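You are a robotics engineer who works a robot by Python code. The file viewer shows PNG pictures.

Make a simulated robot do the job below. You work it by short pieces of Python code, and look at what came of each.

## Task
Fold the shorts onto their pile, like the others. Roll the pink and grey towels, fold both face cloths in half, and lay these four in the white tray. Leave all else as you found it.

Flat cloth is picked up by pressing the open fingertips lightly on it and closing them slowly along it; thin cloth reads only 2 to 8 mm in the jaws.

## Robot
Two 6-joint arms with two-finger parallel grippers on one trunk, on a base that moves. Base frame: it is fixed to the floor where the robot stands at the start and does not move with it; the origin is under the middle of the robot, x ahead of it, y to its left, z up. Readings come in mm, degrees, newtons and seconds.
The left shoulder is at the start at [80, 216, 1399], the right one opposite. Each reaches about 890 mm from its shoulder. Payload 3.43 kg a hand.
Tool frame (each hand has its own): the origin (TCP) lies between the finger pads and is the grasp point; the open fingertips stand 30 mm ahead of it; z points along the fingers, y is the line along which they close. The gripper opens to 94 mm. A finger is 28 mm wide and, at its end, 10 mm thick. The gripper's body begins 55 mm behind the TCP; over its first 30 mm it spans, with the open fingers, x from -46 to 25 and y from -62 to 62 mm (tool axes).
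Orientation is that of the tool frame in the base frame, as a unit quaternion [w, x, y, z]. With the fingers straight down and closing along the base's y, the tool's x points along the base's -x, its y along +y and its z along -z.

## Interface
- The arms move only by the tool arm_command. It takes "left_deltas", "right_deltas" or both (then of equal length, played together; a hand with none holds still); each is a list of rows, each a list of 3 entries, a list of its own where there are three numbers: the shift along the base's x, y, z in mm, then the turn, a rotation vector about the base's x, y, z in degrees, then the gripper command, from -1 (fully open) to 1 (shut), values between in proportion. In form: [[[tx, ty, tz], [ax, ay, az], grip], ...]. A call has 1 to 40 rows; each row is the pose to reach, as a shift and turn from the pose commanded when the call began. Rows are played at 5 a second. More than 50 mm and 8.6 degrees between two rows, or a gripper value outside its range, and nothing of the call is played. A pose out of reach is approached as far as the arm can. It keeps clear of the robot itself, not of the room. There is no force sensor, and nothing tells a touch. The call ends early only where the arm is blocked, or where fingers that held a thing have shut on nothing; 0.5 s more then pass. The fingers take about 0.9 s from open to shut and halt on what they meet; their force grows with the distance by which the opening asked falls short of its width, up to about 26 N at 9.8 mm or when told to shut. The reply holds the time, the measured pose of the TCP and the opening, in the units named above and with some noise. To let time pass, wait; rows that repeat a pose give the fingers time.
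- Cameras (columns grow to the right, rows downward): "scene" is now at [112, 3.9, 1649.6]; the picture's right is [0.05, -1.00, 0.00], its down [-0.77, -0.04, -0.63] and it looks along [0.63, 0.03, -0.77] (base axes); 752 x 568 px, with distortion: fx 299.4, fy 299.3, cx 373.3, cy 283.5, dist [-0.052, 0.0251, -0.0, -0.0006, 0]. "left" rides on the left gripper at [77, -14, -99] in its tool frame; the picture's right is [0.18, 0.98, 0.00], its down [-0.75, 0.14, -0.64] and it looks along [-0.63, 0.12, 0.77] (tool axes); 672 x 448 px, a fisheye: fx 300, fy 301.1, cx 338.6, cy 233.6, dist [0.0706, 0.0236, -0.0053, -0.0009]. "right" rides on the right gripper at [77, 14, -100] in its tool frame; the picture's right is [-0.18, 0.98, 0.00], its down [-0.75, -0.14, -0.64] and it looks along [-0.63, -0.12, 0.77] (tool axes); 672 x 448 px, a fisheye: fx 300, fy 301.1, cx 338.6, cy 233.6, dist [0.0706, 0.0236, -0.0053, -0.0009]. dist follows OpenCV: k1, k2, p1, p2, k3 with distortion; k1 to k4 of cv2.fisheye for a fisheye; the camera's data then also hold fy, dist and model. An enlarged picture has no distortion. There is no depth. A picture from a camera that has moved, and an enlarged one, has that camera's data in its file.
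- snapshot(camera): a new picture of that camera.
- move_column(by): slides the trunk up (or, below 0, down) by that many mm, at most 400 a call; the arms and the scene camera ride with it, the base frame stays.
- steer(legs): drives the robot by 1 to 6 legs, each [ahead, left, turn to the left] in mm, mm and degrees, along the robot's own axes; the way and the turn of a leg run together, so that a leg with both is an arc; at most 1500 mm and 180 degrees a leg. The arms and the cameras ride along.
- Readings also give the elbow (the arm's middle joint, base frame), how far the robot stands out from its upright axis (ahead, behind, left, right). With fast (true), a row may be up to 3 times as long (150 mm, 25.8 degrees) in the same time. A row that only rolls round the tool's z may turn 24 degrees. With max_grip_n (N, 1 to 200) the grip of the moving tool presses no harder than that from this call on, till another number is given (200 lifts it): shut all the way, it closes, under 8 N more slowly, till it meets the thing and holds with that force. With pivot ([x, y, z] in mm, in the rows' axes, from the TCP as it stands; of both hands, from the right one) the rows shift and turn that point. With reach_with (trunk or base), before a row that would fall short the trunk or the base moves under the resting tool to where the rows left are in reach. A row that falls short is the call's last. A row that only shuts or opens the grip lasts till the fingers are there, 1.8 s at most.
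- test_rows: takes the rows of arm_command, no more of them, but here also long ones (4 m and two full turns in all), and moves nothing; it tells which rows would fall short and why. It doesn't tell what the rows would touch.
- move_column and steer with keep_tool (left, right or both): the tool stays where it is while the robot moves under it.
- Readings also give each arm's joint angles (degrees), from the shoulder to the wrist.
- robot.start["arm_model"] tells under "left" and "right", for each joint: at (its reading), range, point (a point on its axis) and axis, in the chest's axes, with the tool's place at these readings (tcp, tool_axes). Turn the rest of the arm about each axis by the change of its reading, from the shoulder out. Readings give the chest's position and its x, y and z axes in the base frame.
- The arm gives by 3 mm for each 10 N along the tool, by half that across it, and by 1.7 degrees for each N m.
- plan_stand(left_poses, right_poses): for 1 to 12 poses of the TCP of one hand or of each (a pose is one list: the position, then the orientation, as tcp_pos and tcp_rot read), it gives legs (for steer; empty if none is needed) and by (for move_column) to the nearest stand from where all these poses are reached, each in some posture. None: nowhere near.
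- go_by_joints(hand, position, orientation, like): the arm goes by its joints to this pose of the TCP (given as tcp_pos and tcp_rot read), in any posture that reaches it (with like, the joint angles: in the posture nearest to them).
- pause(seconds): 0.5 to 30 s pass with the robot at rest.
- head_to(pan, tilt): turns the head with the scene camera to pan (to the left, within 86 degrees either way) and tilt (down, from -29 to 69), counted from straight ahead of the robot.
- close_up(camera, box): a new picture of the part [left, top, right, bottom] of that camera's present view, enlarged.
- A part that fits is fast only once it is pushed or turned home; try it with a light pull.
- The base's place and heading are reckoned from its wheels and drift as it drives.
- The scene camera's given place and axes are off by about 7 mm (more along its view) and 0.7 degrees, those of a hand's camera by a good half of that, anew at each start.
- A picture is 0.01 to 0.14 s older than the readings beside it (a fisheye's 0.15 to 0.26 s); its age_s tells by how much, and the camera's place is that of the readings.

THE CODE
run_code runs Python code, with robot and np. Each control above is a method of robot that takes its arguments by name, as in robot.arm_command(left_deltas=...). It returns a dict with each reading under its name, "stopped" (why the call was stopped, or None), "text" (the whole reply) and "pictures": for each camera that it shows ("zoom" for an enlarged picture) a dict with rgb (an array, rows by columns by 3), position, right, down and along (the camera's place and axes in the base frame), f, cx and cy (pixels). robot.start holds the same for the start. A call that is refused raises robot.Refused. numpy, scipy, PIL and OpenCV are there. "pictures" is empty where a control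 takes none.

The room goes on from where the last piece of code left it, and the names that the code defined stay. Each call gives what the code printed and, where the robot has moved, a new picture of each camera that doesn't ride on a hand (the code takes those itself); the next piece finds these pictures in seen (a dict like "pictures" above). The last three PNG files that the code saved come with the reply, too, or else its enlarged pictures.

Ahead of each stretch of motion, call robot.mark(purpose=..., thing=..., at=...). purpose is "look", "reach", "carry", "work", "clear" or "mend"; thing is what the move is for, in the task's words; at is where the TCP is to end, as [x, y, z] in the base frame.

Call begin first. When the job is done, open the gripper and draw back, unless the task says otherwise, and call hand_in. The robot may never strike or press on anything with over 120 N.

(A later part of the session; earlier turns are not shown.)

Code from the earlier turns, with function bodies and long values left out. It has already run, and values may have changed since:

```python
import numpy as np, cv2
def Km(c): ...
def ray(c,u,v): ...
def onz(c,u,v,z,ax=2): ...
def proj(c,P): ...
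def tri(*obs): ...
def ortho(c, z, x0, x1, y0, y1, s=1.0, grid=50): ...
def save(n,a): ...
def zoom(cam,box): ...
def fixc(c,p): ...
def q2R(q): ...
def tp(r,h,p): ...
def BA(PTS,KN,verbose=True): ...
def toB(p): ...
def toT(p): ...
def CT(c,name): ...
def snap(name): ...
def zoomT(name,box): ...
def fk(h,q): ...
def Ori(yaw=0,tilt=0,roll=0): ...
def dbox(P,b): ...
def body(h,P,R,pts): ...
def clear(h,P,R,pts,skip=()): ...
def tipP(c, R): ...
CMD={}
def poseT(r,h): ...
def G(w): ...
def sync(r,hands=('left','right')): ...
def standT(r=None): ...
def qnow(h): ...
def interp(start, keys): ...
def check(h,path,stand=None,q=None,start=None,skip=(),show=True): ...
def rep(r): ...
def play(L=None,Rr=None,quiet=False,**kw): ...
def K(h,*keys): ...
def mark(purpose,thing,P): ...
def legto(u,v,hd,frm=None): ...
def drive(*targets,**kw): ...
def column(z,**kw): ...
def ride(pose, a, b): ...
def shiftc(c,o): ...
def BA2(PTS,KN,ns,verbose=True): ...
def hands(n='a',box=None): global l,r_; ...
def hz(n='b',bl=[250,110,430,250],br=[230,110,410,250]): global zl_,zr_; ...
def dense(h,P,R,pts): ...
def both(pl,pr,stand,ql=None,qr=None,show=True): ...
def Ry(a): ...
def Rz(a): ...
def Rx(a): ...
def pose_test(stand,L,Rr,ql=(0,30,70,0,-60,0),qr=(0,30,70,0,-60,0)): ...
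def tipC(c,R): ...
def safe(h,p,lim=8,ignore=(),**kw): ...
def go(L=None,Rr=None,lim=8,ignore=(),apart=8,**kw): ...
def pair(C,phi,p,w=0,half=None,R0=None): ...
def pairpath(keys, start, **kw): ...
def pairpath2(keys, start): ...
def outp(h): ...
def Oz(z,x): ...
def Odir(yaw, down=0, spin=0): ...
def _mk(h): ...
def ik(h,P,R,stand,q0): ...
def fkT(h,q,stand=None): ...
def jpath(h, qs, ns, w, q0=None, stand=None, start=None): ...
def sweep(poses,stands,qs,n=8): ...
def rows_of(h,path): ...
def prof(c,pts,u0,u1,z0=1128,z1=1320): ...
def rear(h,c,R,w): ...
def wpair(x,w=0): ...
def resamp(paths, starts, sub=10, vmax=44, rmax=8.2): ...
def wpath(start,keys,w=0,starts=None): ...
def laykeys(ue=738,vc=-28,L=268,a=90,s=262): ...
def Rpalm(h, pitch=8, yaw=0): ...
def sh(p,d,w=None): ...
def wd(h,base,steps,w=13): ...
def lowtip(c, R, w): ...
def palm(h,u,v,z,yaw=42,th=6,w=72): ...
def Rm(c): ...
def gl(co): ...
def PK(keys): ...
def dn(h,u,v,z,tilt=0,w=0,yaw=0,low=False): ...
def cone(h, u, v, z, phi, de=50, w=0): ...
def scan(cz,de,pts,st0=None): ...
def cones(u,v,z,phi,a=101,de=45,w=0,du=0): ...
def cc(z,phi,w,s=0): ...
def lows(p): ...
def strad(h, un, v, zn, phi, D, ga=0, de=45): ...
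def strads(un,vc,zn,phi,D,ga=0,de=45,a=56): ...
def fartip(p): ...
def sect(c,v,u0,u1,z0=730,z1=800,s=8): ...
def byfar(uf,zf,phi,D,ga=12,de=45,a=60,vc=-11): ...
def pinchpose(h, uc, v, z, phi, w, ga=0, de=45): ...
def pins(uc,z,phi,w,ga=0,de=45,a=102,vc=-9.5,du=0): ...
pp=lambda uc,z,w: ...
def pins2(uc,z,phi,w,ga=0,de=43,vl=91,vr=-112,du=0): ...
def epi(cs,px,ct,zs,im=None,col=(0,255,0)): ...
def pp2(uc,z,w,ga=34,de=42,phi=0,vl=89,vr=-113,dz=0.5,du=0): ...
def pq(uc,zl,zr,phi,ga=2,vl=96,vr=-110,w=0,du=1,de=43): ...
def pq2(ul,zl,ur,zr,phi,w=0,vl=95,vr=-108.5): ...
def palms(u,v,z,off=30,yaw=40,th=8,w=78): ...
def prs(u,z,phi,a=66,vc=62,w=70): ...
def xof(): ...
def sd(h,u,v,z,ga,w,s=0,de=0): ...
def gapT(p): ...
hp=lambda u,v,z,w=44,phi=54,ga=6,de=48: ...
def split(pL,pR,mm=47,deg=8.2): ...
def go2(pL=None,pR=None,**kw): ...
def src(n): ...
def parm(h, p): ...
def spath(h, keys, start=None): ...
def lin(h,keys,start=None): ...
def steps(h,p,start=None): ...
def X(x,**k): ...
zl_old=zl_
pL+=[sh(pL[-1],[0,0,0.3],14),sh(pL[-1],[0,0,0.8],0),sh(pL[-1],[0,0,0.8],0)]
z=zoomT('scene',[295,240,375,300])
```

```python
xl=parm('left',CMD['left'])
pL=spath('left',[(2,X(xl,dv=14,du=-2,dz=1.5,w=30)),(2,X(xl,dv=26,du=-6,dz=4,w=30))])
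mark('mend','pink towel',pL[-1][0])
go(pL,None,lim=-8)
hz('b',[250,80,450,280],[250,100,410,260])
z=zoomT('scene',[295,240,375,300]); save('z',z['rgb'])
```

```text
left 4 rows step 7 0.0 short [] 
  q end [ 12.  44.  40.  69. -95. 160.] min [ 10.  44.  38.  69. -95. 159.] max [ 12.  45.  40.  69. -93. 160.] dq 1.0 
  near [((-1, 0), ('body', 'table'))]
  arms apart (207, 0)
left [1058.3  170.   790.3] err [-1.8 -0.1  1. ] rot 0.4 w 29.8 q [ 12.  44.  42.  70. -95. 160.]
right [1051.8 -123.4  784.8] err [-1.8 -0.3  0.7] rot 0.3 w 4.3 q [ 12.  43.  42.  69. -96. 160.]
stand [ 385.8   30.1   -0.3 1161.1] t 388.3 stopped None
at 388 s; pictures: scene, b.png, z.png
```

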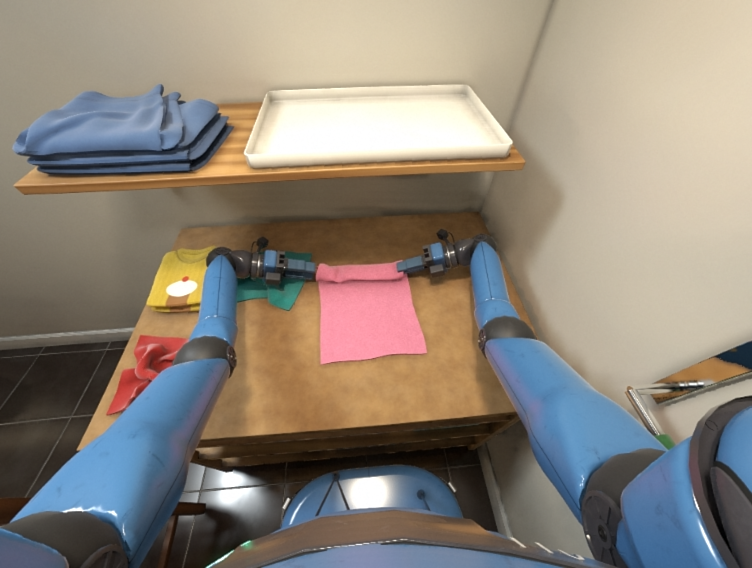

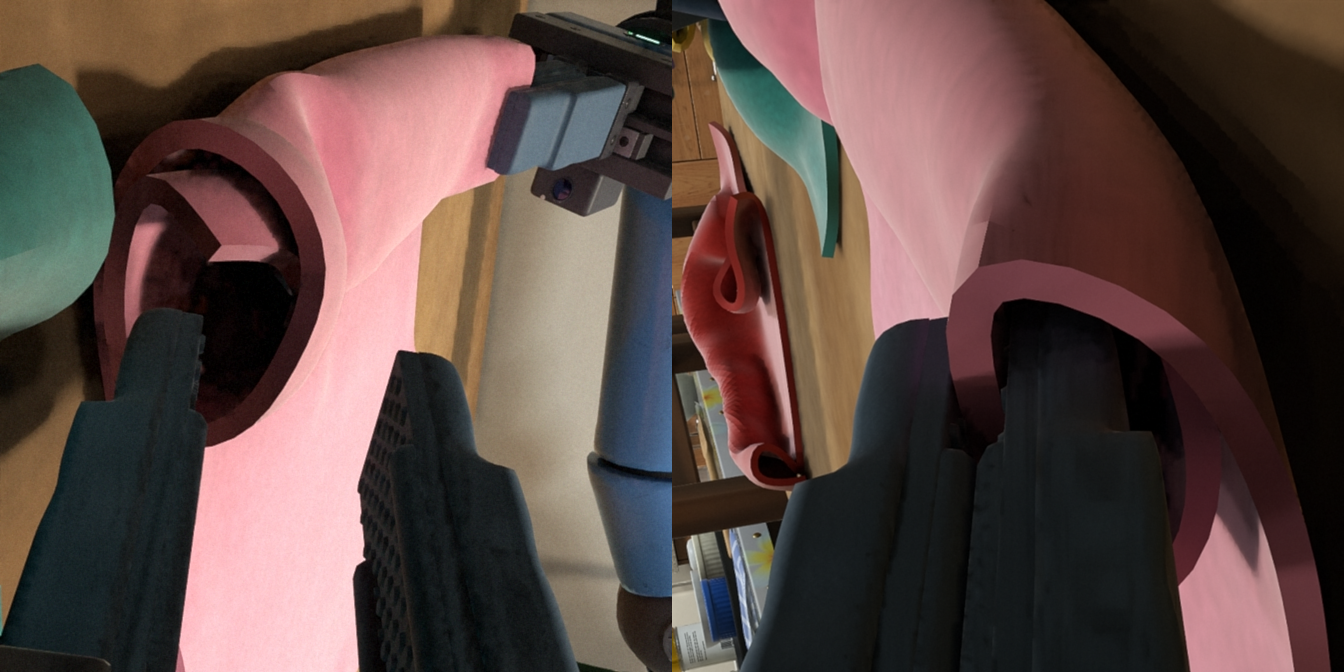

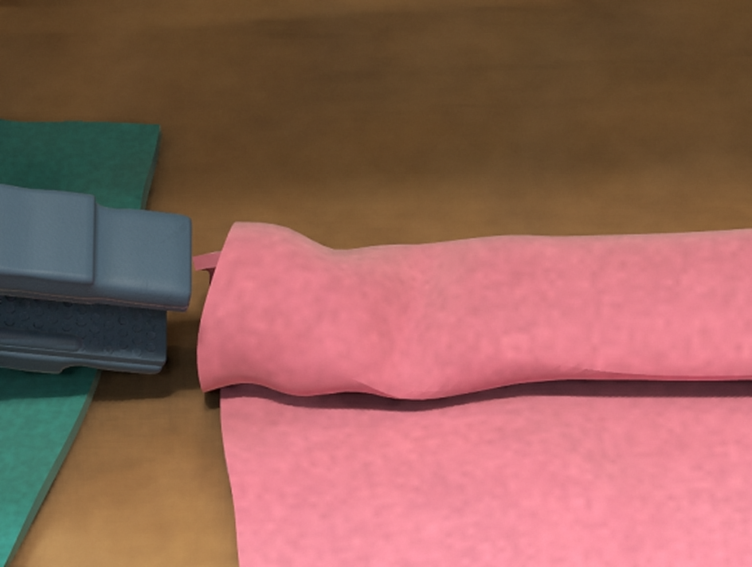

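```python
import cv2
def tipcorners(h,pose=None):
    P,R,w=pose or CMD[h]
    return {(s_,x_,y):P+R@np.array([x_,s_*(w/2+y),30]) for s_ in (-1,1) for x_ in (-14,14) for y in (0,10)}
def meas(h):
    p=poseT(h); return p
print(poseT('left'))
def overlay(c,pts,col=(0,255,255)):
    im=c['rgb'].copy()
    for p in pts:
        x,y=np.array(proj(c,np.array([p]))).reshape(-1)[:2]; cv2.circle(im,(int(round(x)),int(round(y))),3,col,1)
    return im
pm=poseT('left')
tc=tipcorners('left',[pm[0],pm[1],29.8])
for k,v in tc.items(): print(k,v.round(1))
save('b',overlay(zl_,tc.values()))
save('c',np.vstack([sect(zl_,v,1010,1110,730,800,7) for v in (130,137)]))
```

```text
Traceback (most recent call last):
  File "code208", line 8, in <module>
    print(poseT('left'))
          ~~~~~^^^^^^^^
TypeError: poseT() missing 1 required positional argument: 'h'
at 388 s; pictures: none, as the robot has not moved
```

```python
print(zl_.keys())
def toolof(c,h):
    # tool pose from the hand camera's pose
    sg=1 if h=='left' else -1
    Mt=np.array([[0.18*sg,0.98,0.0],[-0.75,0.14*sg,-0.64],[-0.63,0.12*sg,0.77]]).T
    Mw=np.array([c['right'],c['down'],c['along']]).T
    U,_,Vt=np.linalg.svd(Mw@np.linalg.inv(Mt)); R=U@Vt
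    return [np.array(c['position'])-R@np.array([77,-14*sg,-99.3]),R]
P,R,w=CMD['left']; pm=[P+np.array([-1.8,-0.1,1.0]),R,29.8]
tc=tipcorners('left',pm)
for k,v in tc.items(): print(k,v.round(1))
save('b',overlay(zl_,tc.values()))
save('c',np.vstack([sect(zl_,v,1010,1110,730,800,7) for v in (130,137)]))
```

```text
dict_keys(['position', 'right', 'down', 'along', 'f', 'cx', 'cy', 'age_s', 'rgb'])
(-1, -14, 0) [1049.2  147.1  763.6]
(-1, -14, 10) [1051.1  150.6  754.4]
(-1, 14, 0) [1076.7  147.1  769. ]
(-1, 14, 10) [1078.5  150.5  759.8]
(1, -14, 0) [1043.7  136.7  791. ]
(1, -14, 10) [1041.9  133.3  800.2]
(1, 14, 0) [1071.2  136.7  796.4]
(1, 14, 10) [1069.3  133.2  805.6]
Traceback (most recent call last):
  File "code209", line 13, in <module>
    save('b',overlay(zl_,tc.values()))
             ^^^^^^^
NameError: name 'overlay' is not defined
at 388 s; pictures: none, as the robot has not moved
```

```python
def overlay(c,pts,col=(0,255,255)):
    im=np.ascontiguousarray(c['rgb']).copy()
    for p in pts:
        x,y=np.array(proj(c,np.array([p]))).reshape(-1)[:2]; cv2.circle(im,(int(round(x)),int(round(y))),3,col,1)
    return im
zz=zoomT('left',[270,130,410,270])
save('b',np.hstack([overlay(zz,tc.values()),cv2.resize(overlay(z,tc.values()),(890,672))]))
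save('c',np.vstack([sect(zl_,v,1010,1110,730,800,7) for v in (130,137)]))
```

```text
at 388 s; pictures: b.png, c.png
```

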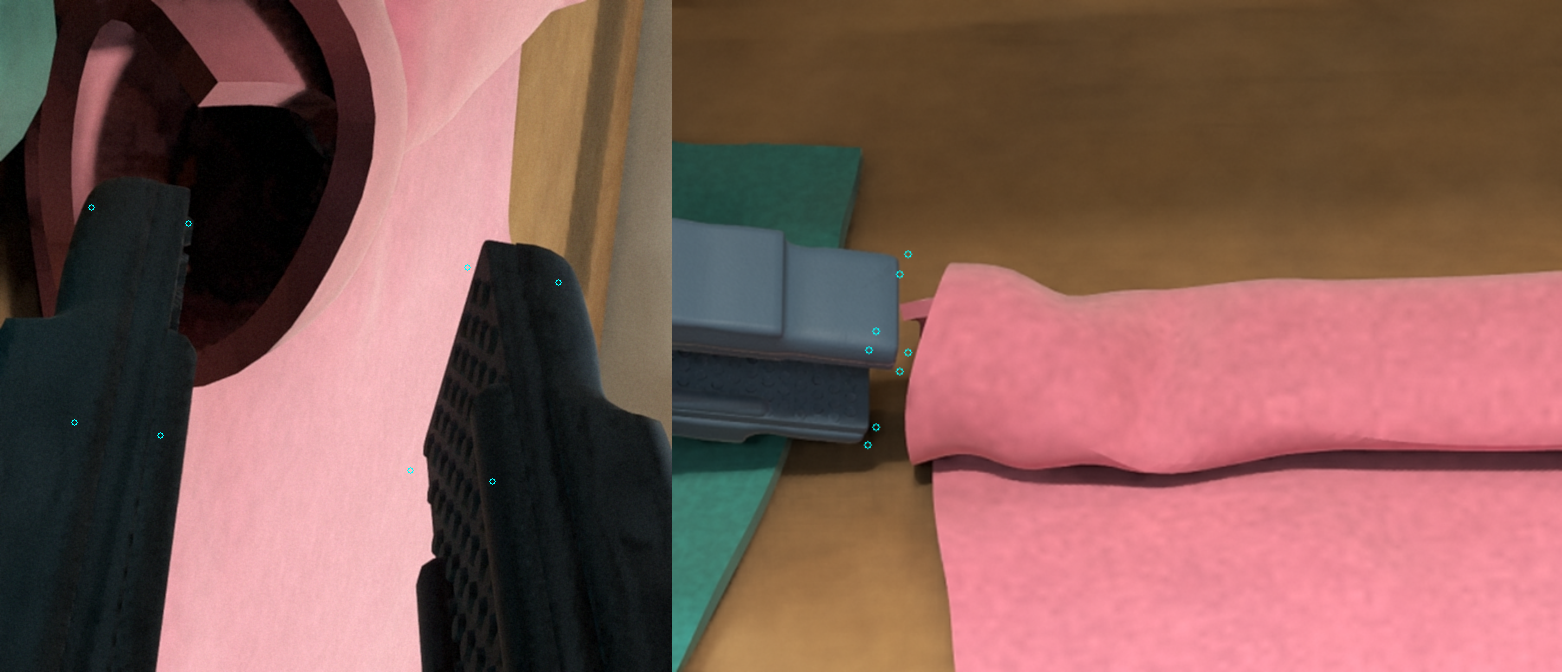

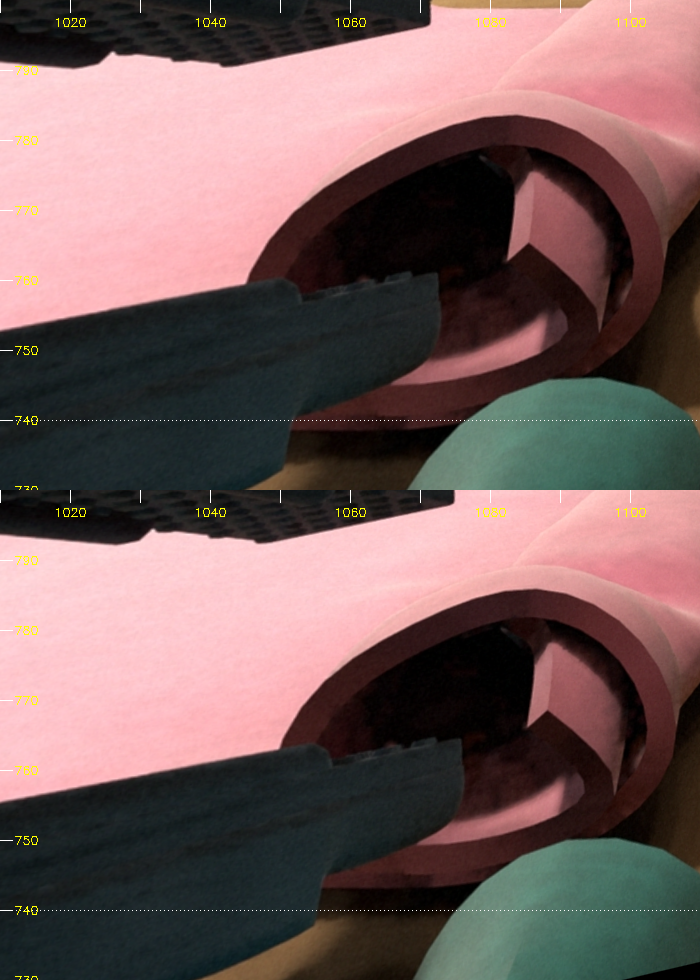

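```python
def corr(c,h,d=None):
    d=d if d is not None else CORR[h]
    c=dict(c); c['position']=np.array(c['position'])+CMD[h][1]@np.array(d,float); return c
CORR={'left':[-3.9,-0.8,0],'right':[0,0,0]}
zc=corr(zl_,'left')
# scene edge curve of the ring's outer rim (z picture)
sc=np.array([[234,223],[225,245],[215,268],[206,300],[199,335],[197,355],[199,375],[203,391]],float)
def dcurve(p,cv):
    d=[]
    for a,b in zip(cv[:-1],cv[1:]):
        t=np.clip((p-a)@(b-a)/((b-a)@(b-a)),0,1); d.append(np.linalg.norm(p-a-t*(b-a)))
    return min(d)
outer=[(205,119),(250,138),(290,180),(315,225),(326,265),(320,310),(298,360),(268,405),(240,432),(210,445)]
inner=[(200,148),(235,158),(268,190),(292,232),(299,270),(292,312),(272,355),(250,392),(228,413),(208,418)]
for po,pi in zip(outer,inner):
    vs=np.arange(115,155,0.25); ds=[dcurve(np.array(proj(z,onz(zc,*po,v,1)[None])).reshape(-1)[:2],sc) for v in vs]
    v=vs[np.argmin(ds)]; print(po,v,round(min(ds),1),onz(zc,*po,v,1).round(1),onz(zc,*pi,v,1).round(1))
for v in (136,140,144): 
    p=onz(zc,207,262,v,1); p2=onz(zc,219,245,v,1); print(p.round(1),np.round(proj(z,p[None])),p2.round(1),np.round(proj(z,p2[None])))
for px in [(160,205),(140,215),(128,260),(125,320)]:
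    print(px,[onz(zc,*px,v,1).round(1).tolist() for v in (136,140)])
```

```text
(205, 119) 130.5 0.0 [1101.3  130.5  762.5] [1096.9  130.5  761.3]
(250, 138) 128.5 0.9 [1098.6  128.5  769. ] [1095.4  128.5  766.3]
(290, 180) 127.75 0.4 [1092.6  127.8  775.3] [1090.7  127.8  771.5]
(315, 225) 127.75 0.1 [1085.9  127.8  779.5] [1084.4  127.8  775.5]
(326, 265) 128.5 0.3 [1079.9  128.5  781.7] [1078.4  128.5  777. ]
(320, 310) 130.75 0.1 [1073.   130.8  781.5] [1071.9  130.8  776.5]
(298, 360) 133.75 0.1 [1064.8  133.8  778.6] [1065.   133.8  773.9]
(268, 405) 136.5 0.2 [1056.7  136.5  774.1] [1058.7  136.5  770.7]
(240, 432) 138.25 0.1 [1051.3  138.2  769.3] [1054.8  138.2  767.1]
(210, 445) 139.25 0.1 [1048.1  139.2  763.7] [1053.7  139.2  763.7]
[1080.8  136.   763.9] [[211. 278.]] [1083.9  136.   766.2] [[210. 265.]]
[1082.5  140.   765.8] [[197. 270.]] [1085.4  140.   768. ] [[196. 258.]]
[1084.1  144.   767.7] [[183. 263.]] [1087.   144.   769.9] [[183. 252.]]
(160, 205) [[1089.2, 136.0, 756.3], [1090.6, 140.0, 758.5]]
(140, 215) [[1087.2, 136.0, 752.5], [1088.7, 140.0, 754.8]]
(128, 260) [[1079.4, 136.0, 749.3], [1081.1, 140.0, 751.7]]
(125, 320) [[1068.5, 136.0, 747.3], [1070.5, 140.0, 749.7]]
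at 388 s; pictures: none, as the robot has not moved
```

```python
pL=spath('left',[(2,[1069.5,140.5,774.7,4,30,-87,20]),(2,[1069.5,130,774.5,4,30,-87,20]),(3,[1067.5,116,774.3,4,30,-86,20])])
mark('reach','pink towel',pL[-1][0])
go(pL,None,lim=-8)
hz('b',[250,80,450,280],[250,100,410,260])
z=zoomT('scene',[295,240,375,300]); save('z',z['rgb'])
```

```text
left 7 rows step 6 6.2 short [] 
  q end [  9.  45.  38.  70. -92. 168.] min [  9.  45.  34.  69. -94. 164.] max [ 12.  47.  38.  70. -92. 168.] dq 2.0 
  near [((2, 6), ('body', 'table'))]
  arms apart (199, 6)
left [1063.5  143.4  785.6] err [-2.  -0.7  1. ] rot 0.4 w 29.8 q [  9.  44.  39.  70. -92. 168.]
right [1051.9 -123.5  784.8] err [-1.7 -0.4  0.7] rot 0.3 w 4.3 q [ 12.  43.  42.  69. -96. 160.]
stand [ 385.9   30.    -0.3 1161.1] t 390.2 stopped None
at 390 s; pictures: scene, b.png, z.png
```

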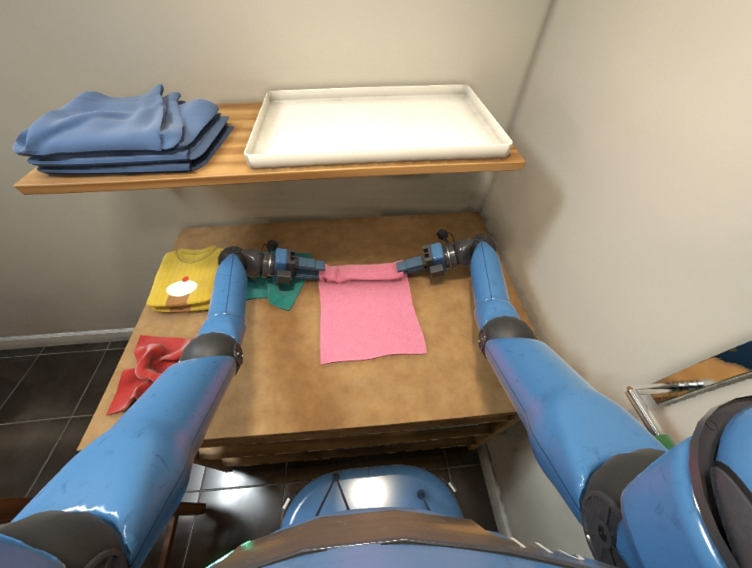

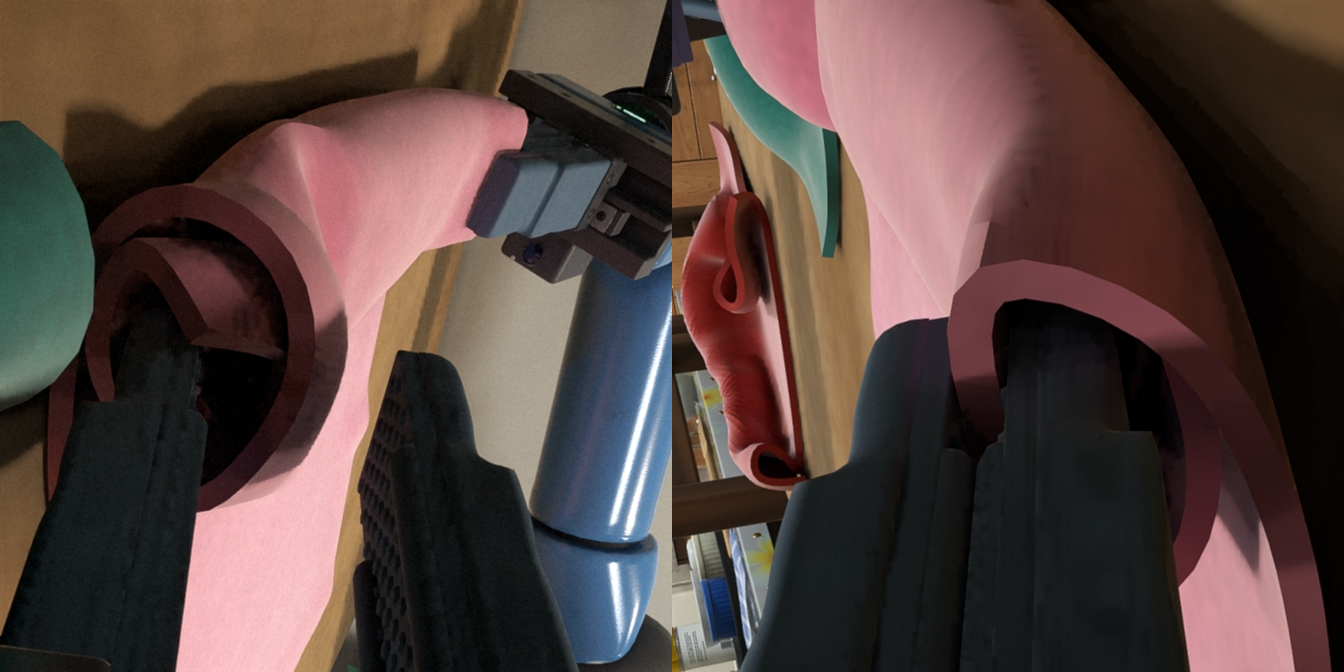

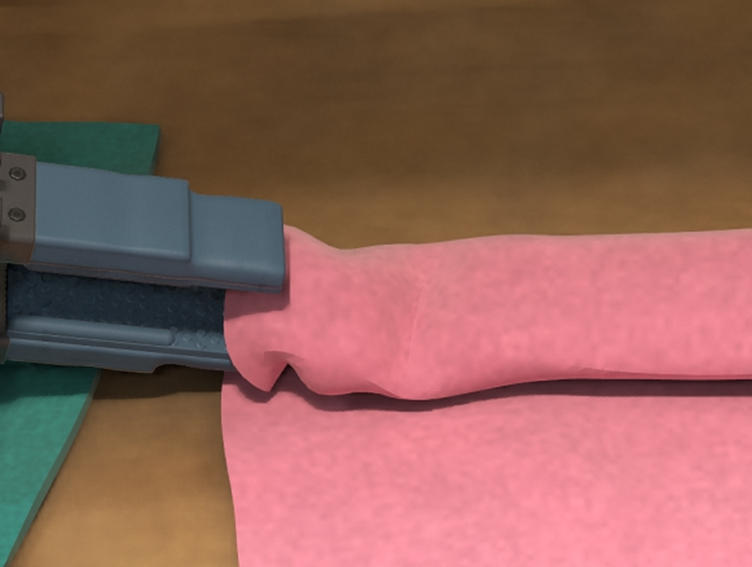

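```python
xl=parm('left',CMD['left'])
pL=lin('left',[(1,X(xl,w=20,dz=0.5,ds=2)),(1,X(xl,w=9,dz=0,ds=4,dv=-1)),(1,X(xl,w=0,dz=0,ds=5,dv=-1)),(1,X(xl,w=0,dz=0,ds=5,dv=-1))])
go(pL,None,lim=-8)
hz('b',[250,80,450,280],[250,100,410,260])
z=zoomT('scene',[290,235,430,340]); save('z',z['rgb'])
```

```text
left 4 rows step 1 2.0 short [] 
  q end [  9.  45.  38.  70. -92. 163.] min [  9.  45.  38.  70. -92. 163.] max [  9.  45.  38.  70. -92. 166.] dq 2.0 
  near [((-1, 2), ('body', 'table'))]
  arms apart (198, 1)
left [1063.9  143.1  785.2] err [-1.6 -0.   0.6] rot 0.2 w 4.3 q [  9.  44.  40.  70. -92. 163.]
right [1051.9 -123.5  784.7] err [-1.7 -0.4  0.6] rot 0.3 w 4.3 q [ 12.  43.  42.  69. -96. 160.]
stand [ 386.    30.    -0.3 1161.1] t 391.1 stopped None
at 391 s; pictures: scene, b.png, z.png
```

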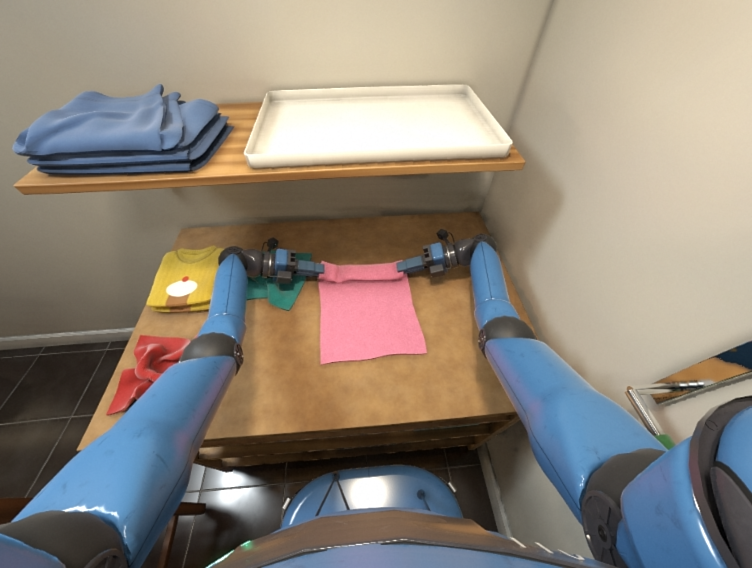

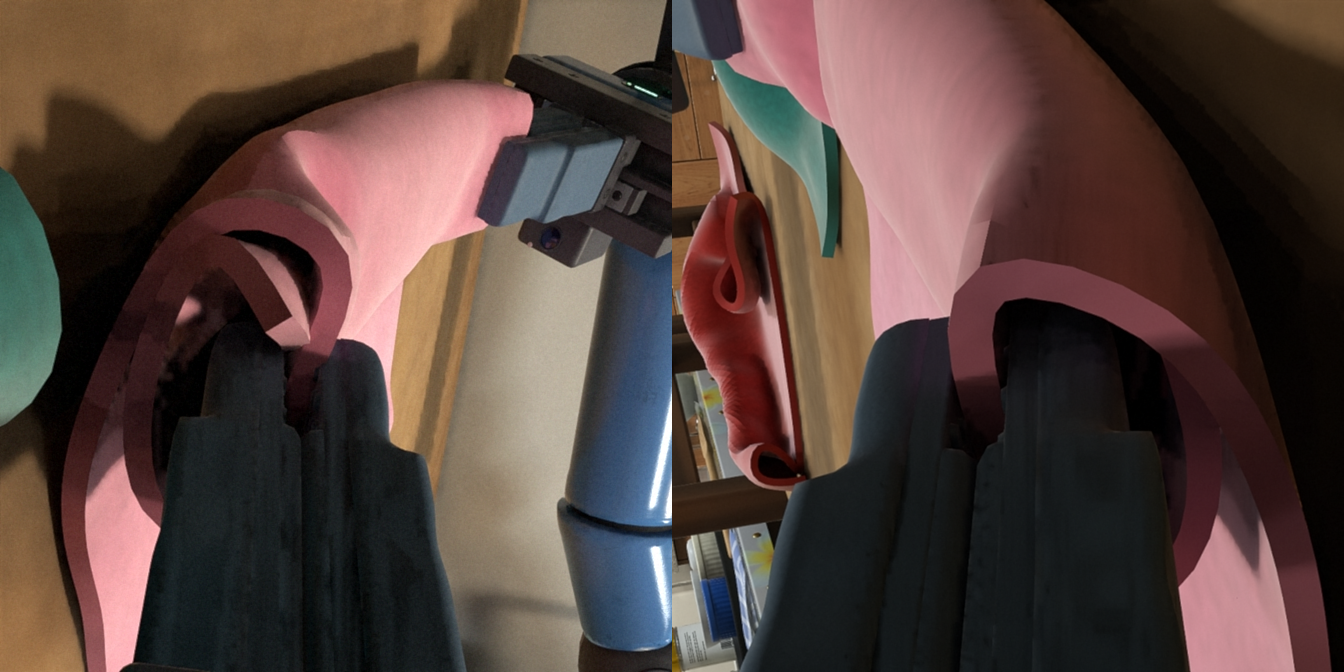

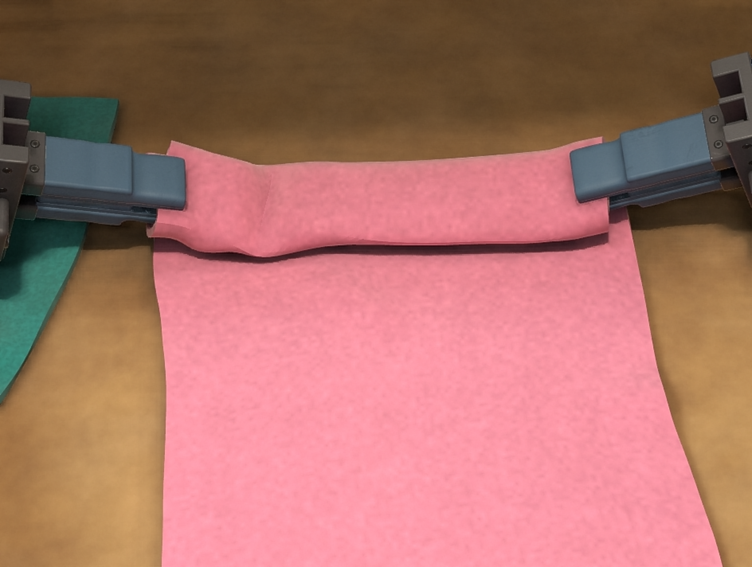

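```python
xl=parm('left',CMD['left']); xr=parm('right',CMD['right']); print(xl.round(1),xr.round(1))
def wkeys(rows):
    # rows: n,(uL,uR),vc,a,z,ga,(sL,sR),de
    L=[(n,[u[0],vc+a,z_,ga,0,s[0],de]) for n,u,vc,a,z_,ga,s,de in rows]
    R_=[(n,[u[1],vc-a,z_,ga,0,s[1],de]) for n,u,vc,a,z_,ga,s,de in rows]
    return spath('left',L),spath('right',R_)
pL,pR=wkeys([(3,(1064,1055),8,111,790,3,(-72,-72),14),(8,(1046,1040),4,112,822,3,(28,18),8),(10,(1022,1018),0,112,848,3,(165,150),8),(4,(1026,1022),-2,112,835,4,(220,204),10),(3,(1042,1038),-3,112,806,5,(246,236),16),(3,(1052,1048),-3,112,789,6,(252,246),20)])
print(steps('left',pL)); print([lows(p).min() for p in pL])
mark('work','pink towel',pR[-1][0])
go(pL[:21],pR[:21],lim=-8,fast=True)
restL,restR=pL[21:],pR[21:]
z=zoomT('scene',[290,235,450,375]); save('z',z['rgb']); hz('b',[220,60,460,300],[220,60,460,300])
```

```text
[1067.5  115.   774.3    4.     0.   -81.    20. ] [1055.5  -95.   773.8    4.     0.   -78.    20. ]
[(5, np.float64(2.9)), (5, np.float64(4.0)), (4, np.float64(4.5)), (4, np.float64(6.4)), (4, np.float64(9.5)), (4, np.float64(12.0)), (4, np.float64(13.8)), (4, np.float64(14.8)), (4, np.float64(15.2)), (4, np.float64(14.8)), (4, np.float64(13.8)), (4, np.float64(13.2)), (5, np.float64(13.4)), (5, np.float64(13.6)), (5, np.float64(13.7)), (5, np.float64(13.8)), (4, np.float64(13.9)), (4, np.float64(13.9)), (3, np.float64(13.9)), (2, np.float64(13.9)), (1, np.float64(13.8)), (1, np.float64(14.3)), (3, np.float64(14.7)), (4, np.float64(13.9)), (5, np.float64(11.9)), (8, np.float64(10.8)), (12, np.float64(9.7)), (10, np.float64(6.1)), (7, np.float64(3.3)), (6, np.float64(2.5)), (5, np.float64(1.4))]
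[np.float64(754.3), np.float64(755.6), np.float64(757.5), np.float64(760.1), np.float64(763.9), np.float64(770.1), np.float64(779.4), np.float64(792.1), np.float64(802.2), np.float64(799.1), np.float64(792.6), np.float64(789.0), np.float64(788.0), np.float64(789.9), np.float64(794.8), np.float64(798.1), np.float64(797.9), np.float64(800.4), np.float64(805.7), np.float64(798.7), np.float64(792.3), np.float64(789.0), np.float64(789.4), np.float64(793.4), np.float64(798.6), np.float64(789.7), np.float64(781.0), np.float64(774.9), np.float64(770.9), np.float64(767.6), np.float64(765.2)]
left 21 rows step 5 15.2 short [] 
  q end [ 11.  34.  63.  83. -98. -69.] min [ 10.  34.  34.  72. -98. -69.] max [ 11.  46.  63.  83. -93. 160.] dq 14.0 
  near [((-1, 1), ('body', 'table')), ((25, 20), ('cam', 'table'))]
right 21 rows step 6 14.0 short [] 
  q end [  16.   36.   58.   83. -104.  -57.] min [  13.   36.   32.   71. -104.  -57.] max [ 16.  47.  58.  83. -97. 156.] dq 13.0 
  near [((-2, 0), ('body', 'table')), ((35, 20), ('cam', 'table'))]
  arms apart (204, 0)
left [1018.4  141.2  852.6] err [-2.  -0.4  0.4] rot 0.3 w 3.7 q [ 11.  34.  64.  83. -98. -69.]
right [1014.8 -141.8  852.2] err [-1.6 -0.1  0. ] rot 0.2 w 4.0 q [  16.   36.   59.   83. -104.  -57.]
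stand [ 386.    30.    -0.3 1161.1] t 395.8 stopped None
at 396 s; pictures: scene, z.png, b.png
```

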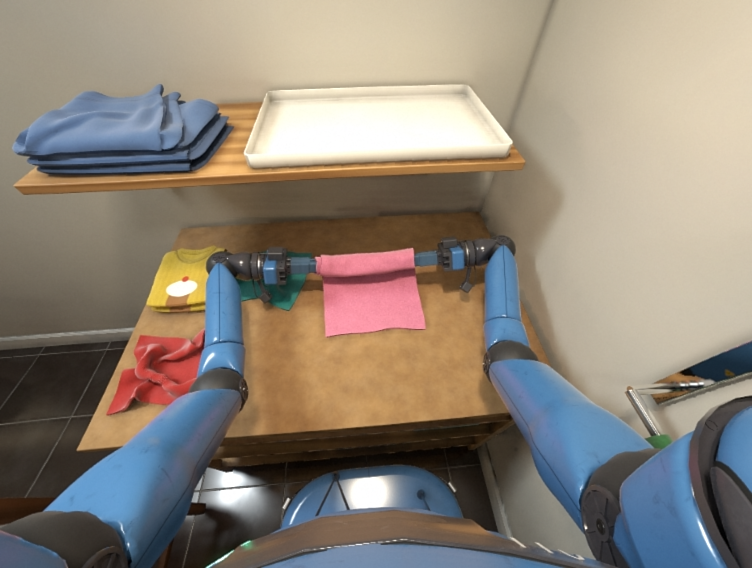

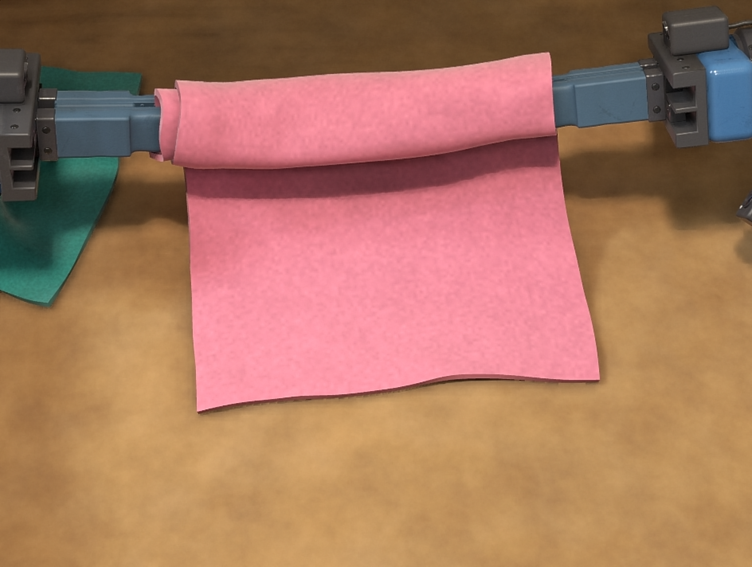

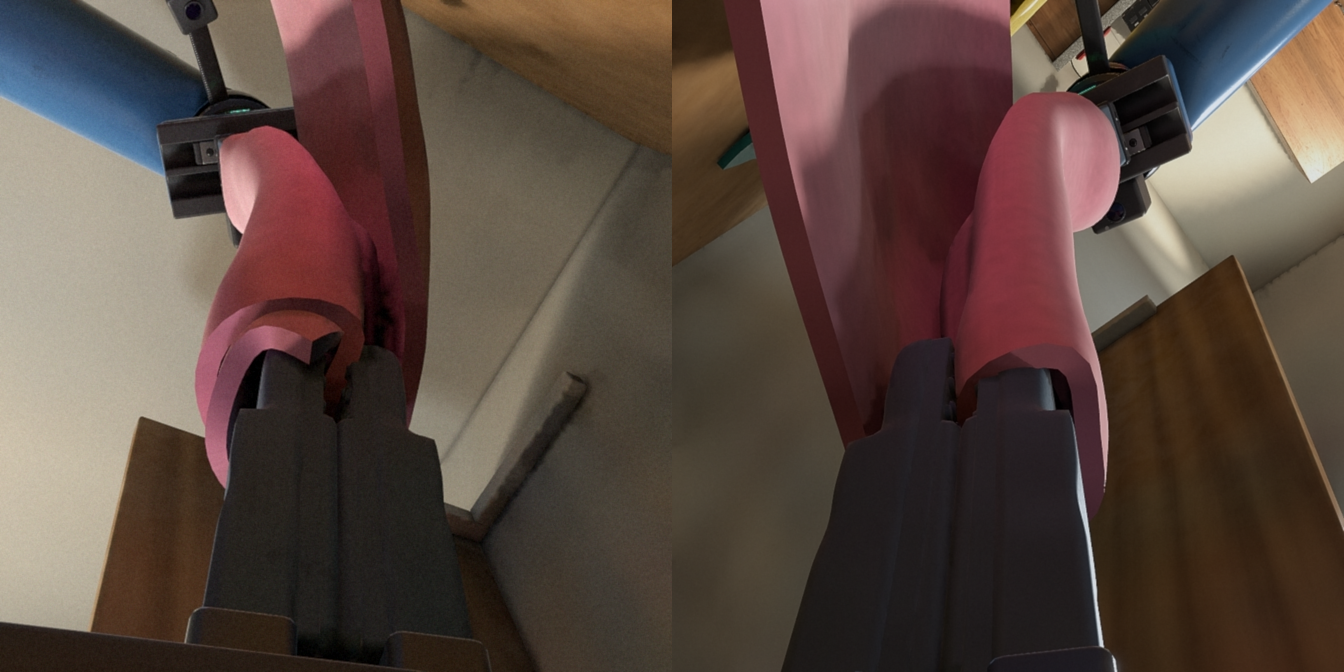

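```python
go(restL,restR,lim=-8,fast=True)
z=zoomT('scene',[290,235,450,355]); save('z',z['rgb']); hz('b',[220,60,460,300],[220,60,460,300])
save('o',ortho(z,744,860,1140,-190,190,2.0,50))
```

```text
left 10 rows step 12 14.7 short [] 
  q end [   9.   37.   54.   70.  -93. -161.] min [   9.   34.   54.   70.  -98. -161.] max [ 11.  37.  63.  83. -93. -84.] dq 15.0 
  near [((14, 2), ('cam', 'table')), ((15, 9), ('body', 'table'))]
right 10 rows step 12 14.0 short [] 
  q end [  15.   40.   49.   70.  -98. -159.] min [  15.   36.   49.   70. -104. -159.] max [ 16.  40.  58.  83. -98. -71.] dq 14.0 
  near [((10, 3), ('cam', 'table')), ((15, 9), ('body', 'table'))]
  arms apart (212, 8)
left [1047.1  136.2  800.2] err [-2.  -0.8  0.9] rot 0.4 w 3.4 q [   9.   37.   56.   70.  -93. -161.]
right [1043.1 -143.5  799.7] err [-1.9 -0.5  0.4] rot 0.3 w 4.0 q [  15.   40.   51.   70.  -98. -159.]
stand [ 385.8   30.    -0.3 1161.1] t 398.4 stopped None
at 398 s; pictures: scene, z.png, b.png, o.png
```

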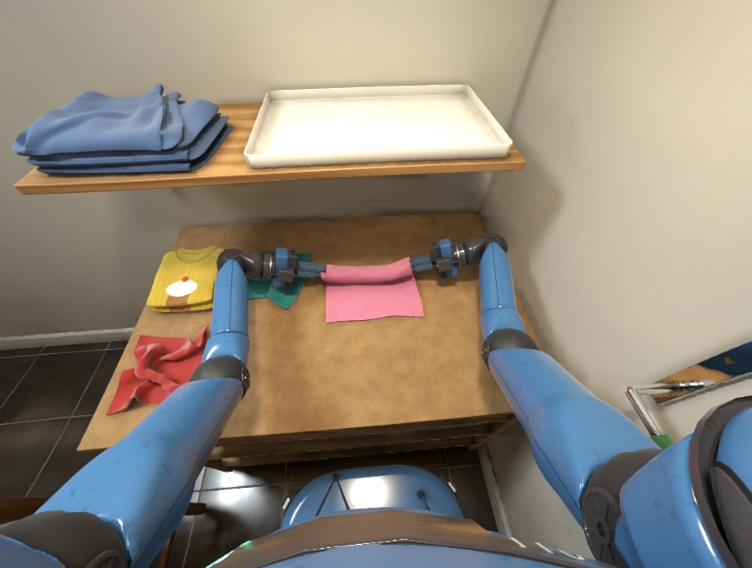

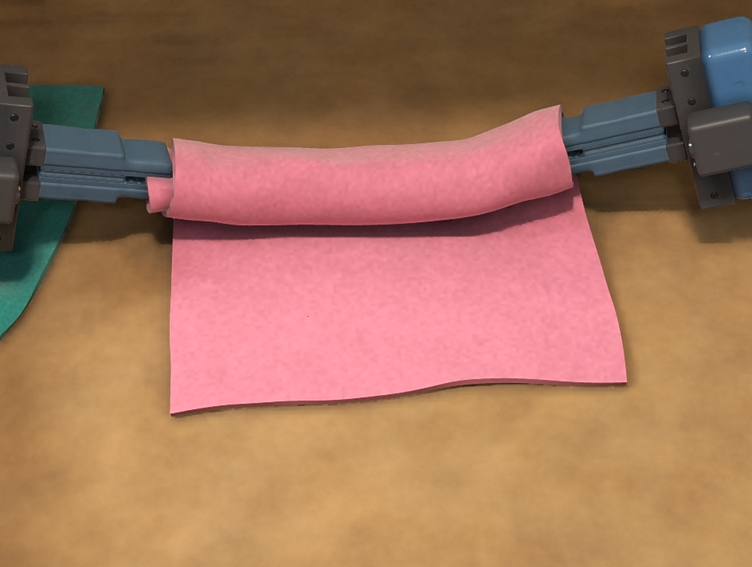

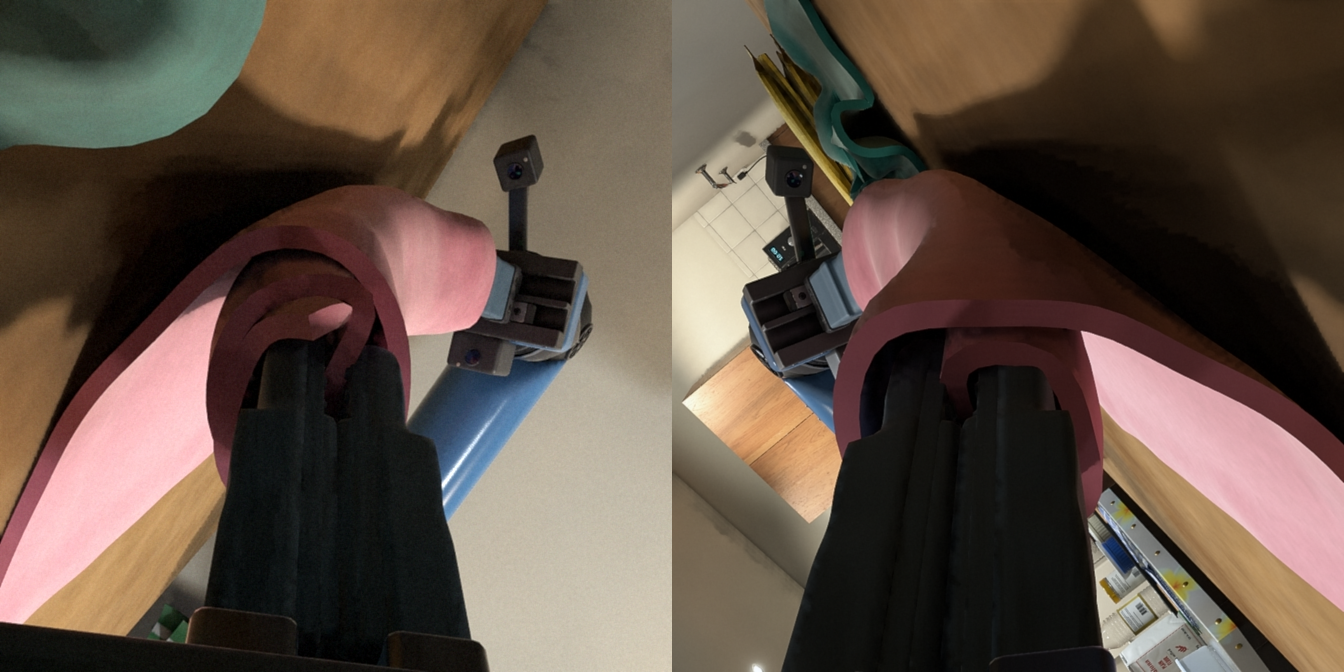

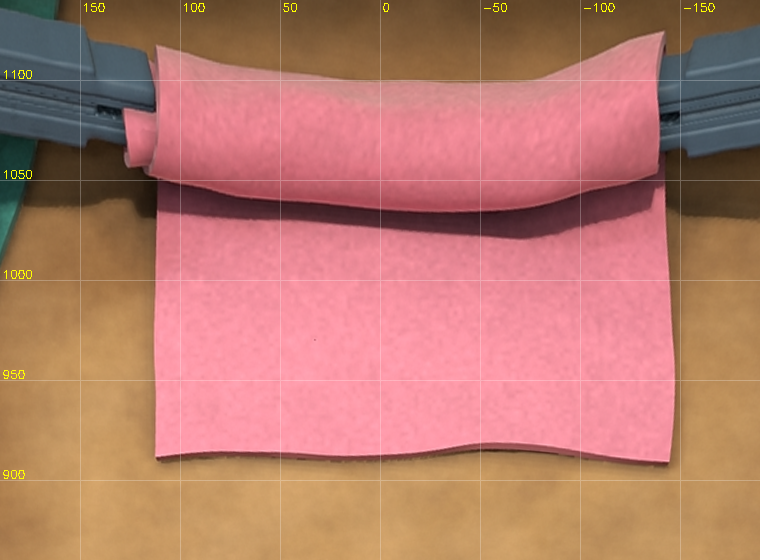

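```python
xl=parm('left',CMD['left']); xr=parm('right',CMD['right']); print(xl.round(1),xr.round(1))
xl2=X(xl,dz=-11,du=3,de=21); xr2=X(xr,dz=-11,du=3,de=21)
pL=lin('left',[(2,xl2)]); pR=lin('right',[(1,X(xr,dz=-6,du=2)),(1,X(xr2,w=9.5)),(1,X(xr2,w=9.5))])
pR+=lin('right',[(2,X(xr2,w=9.5,dv=-12,dz=2)),(3,X(xr2,w=9.5,dv=-42,dz=10))],start=pR[-1])
mark('work','pink towel',pR[-1][0])
go(pL,pR,lim=-8)
z=zoomT('scene',[290,235,450,355]); save('z',z['rgb']); hz('b',[220,60,460,300],[220,60,460,300])
```

```text
[1052.  109.  789.    6.    0.  252.   20.] [1048. -115.  789.    6.    0.  246.   20.]
left 2 rows step 5 0.5 short [] 
  q end [   9.   38.   51.   69.  -92. -163.] min [   9.   38.   51.   69.  -92. -163.] max [   9.   38.   53.   70.  -92. -162.] dq 1.0 
  near [((6, 1), ('body', 'table'))]
right 8 rows step 10 1.0 short [] 
  q end [  18.   44.   42.   68. -100. -164.] min [  14.   41.   42.   68. -100. -164.] max [  18.   44.   47.   69.  -97. -161.] dq 1.0 
  near [((6, 1), ('body', 'table')), ((39, 7), ('fore', 'wall'))]
  arms apart (212, 2)
left [1050.1  136.2  789.6] err [-2.  -0.7  0.8] rot 0.3 w 3.4 q [   8.   38.   53.   69.  -92. -162.]
right [1045.8 -184.1  799.8] err [-2.3  0.7  1. ] rot 0.2 w 9.9 q [  18.   43.   44.   68. -101. -163.]
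stand [ 385.8   30.    -0.3 1161.1] t 401.1 stopped None
at 401 s; pictures: scene, z.png, b.png
```

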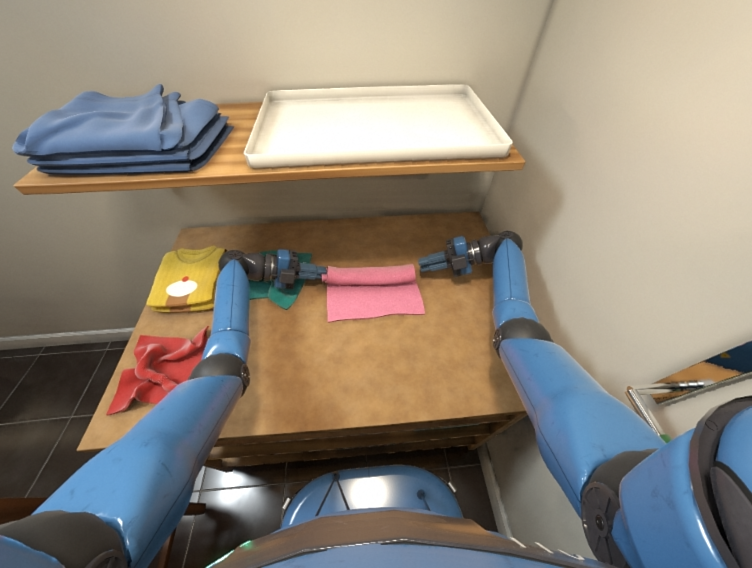

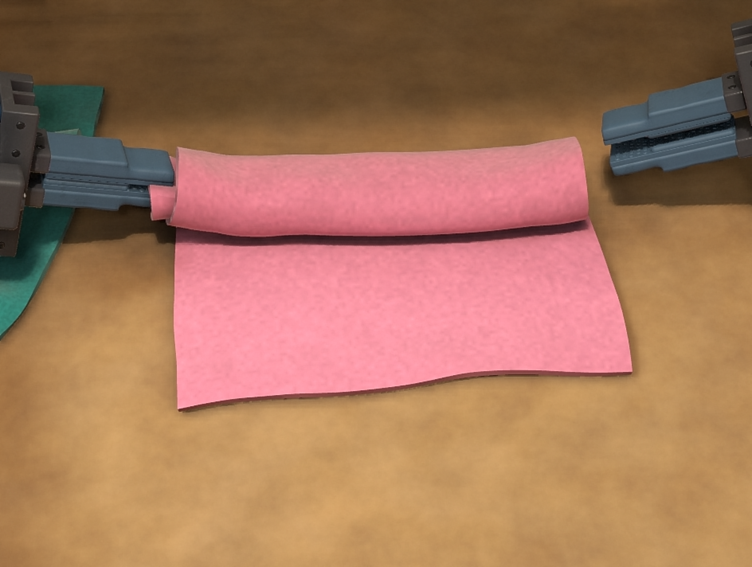

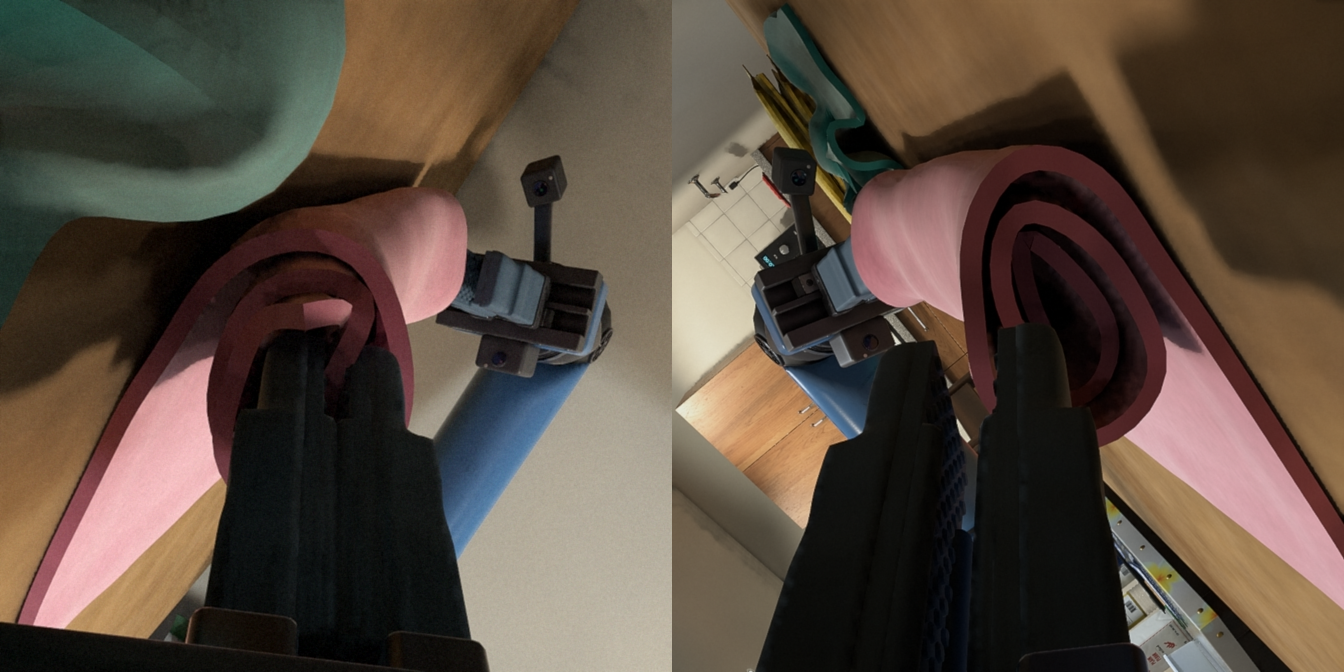

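```python
print(onz(z,577,138,772).round(1),onz(z,586,205,768).round(1),onz(z,590,220,748).round(1),onz(z,632,373,744).round(1),onz(z,178,409,744).round(1),onz(z,177,148,780).round(1))
save('c',np.vstack([sect(zr_,v,1000,1110,730,800,7) for v in (-135,-143)]))
```

```text
[1069.4 -140.9  772. ] [1019.3 -138.1  768. ] [1023.2 -143.5  748. ] [ 914.6 -148.6  744. ] [914.  107.9 744. ] [1076.1  104.8  780. ]
at 401 s; pictures: c.png
```

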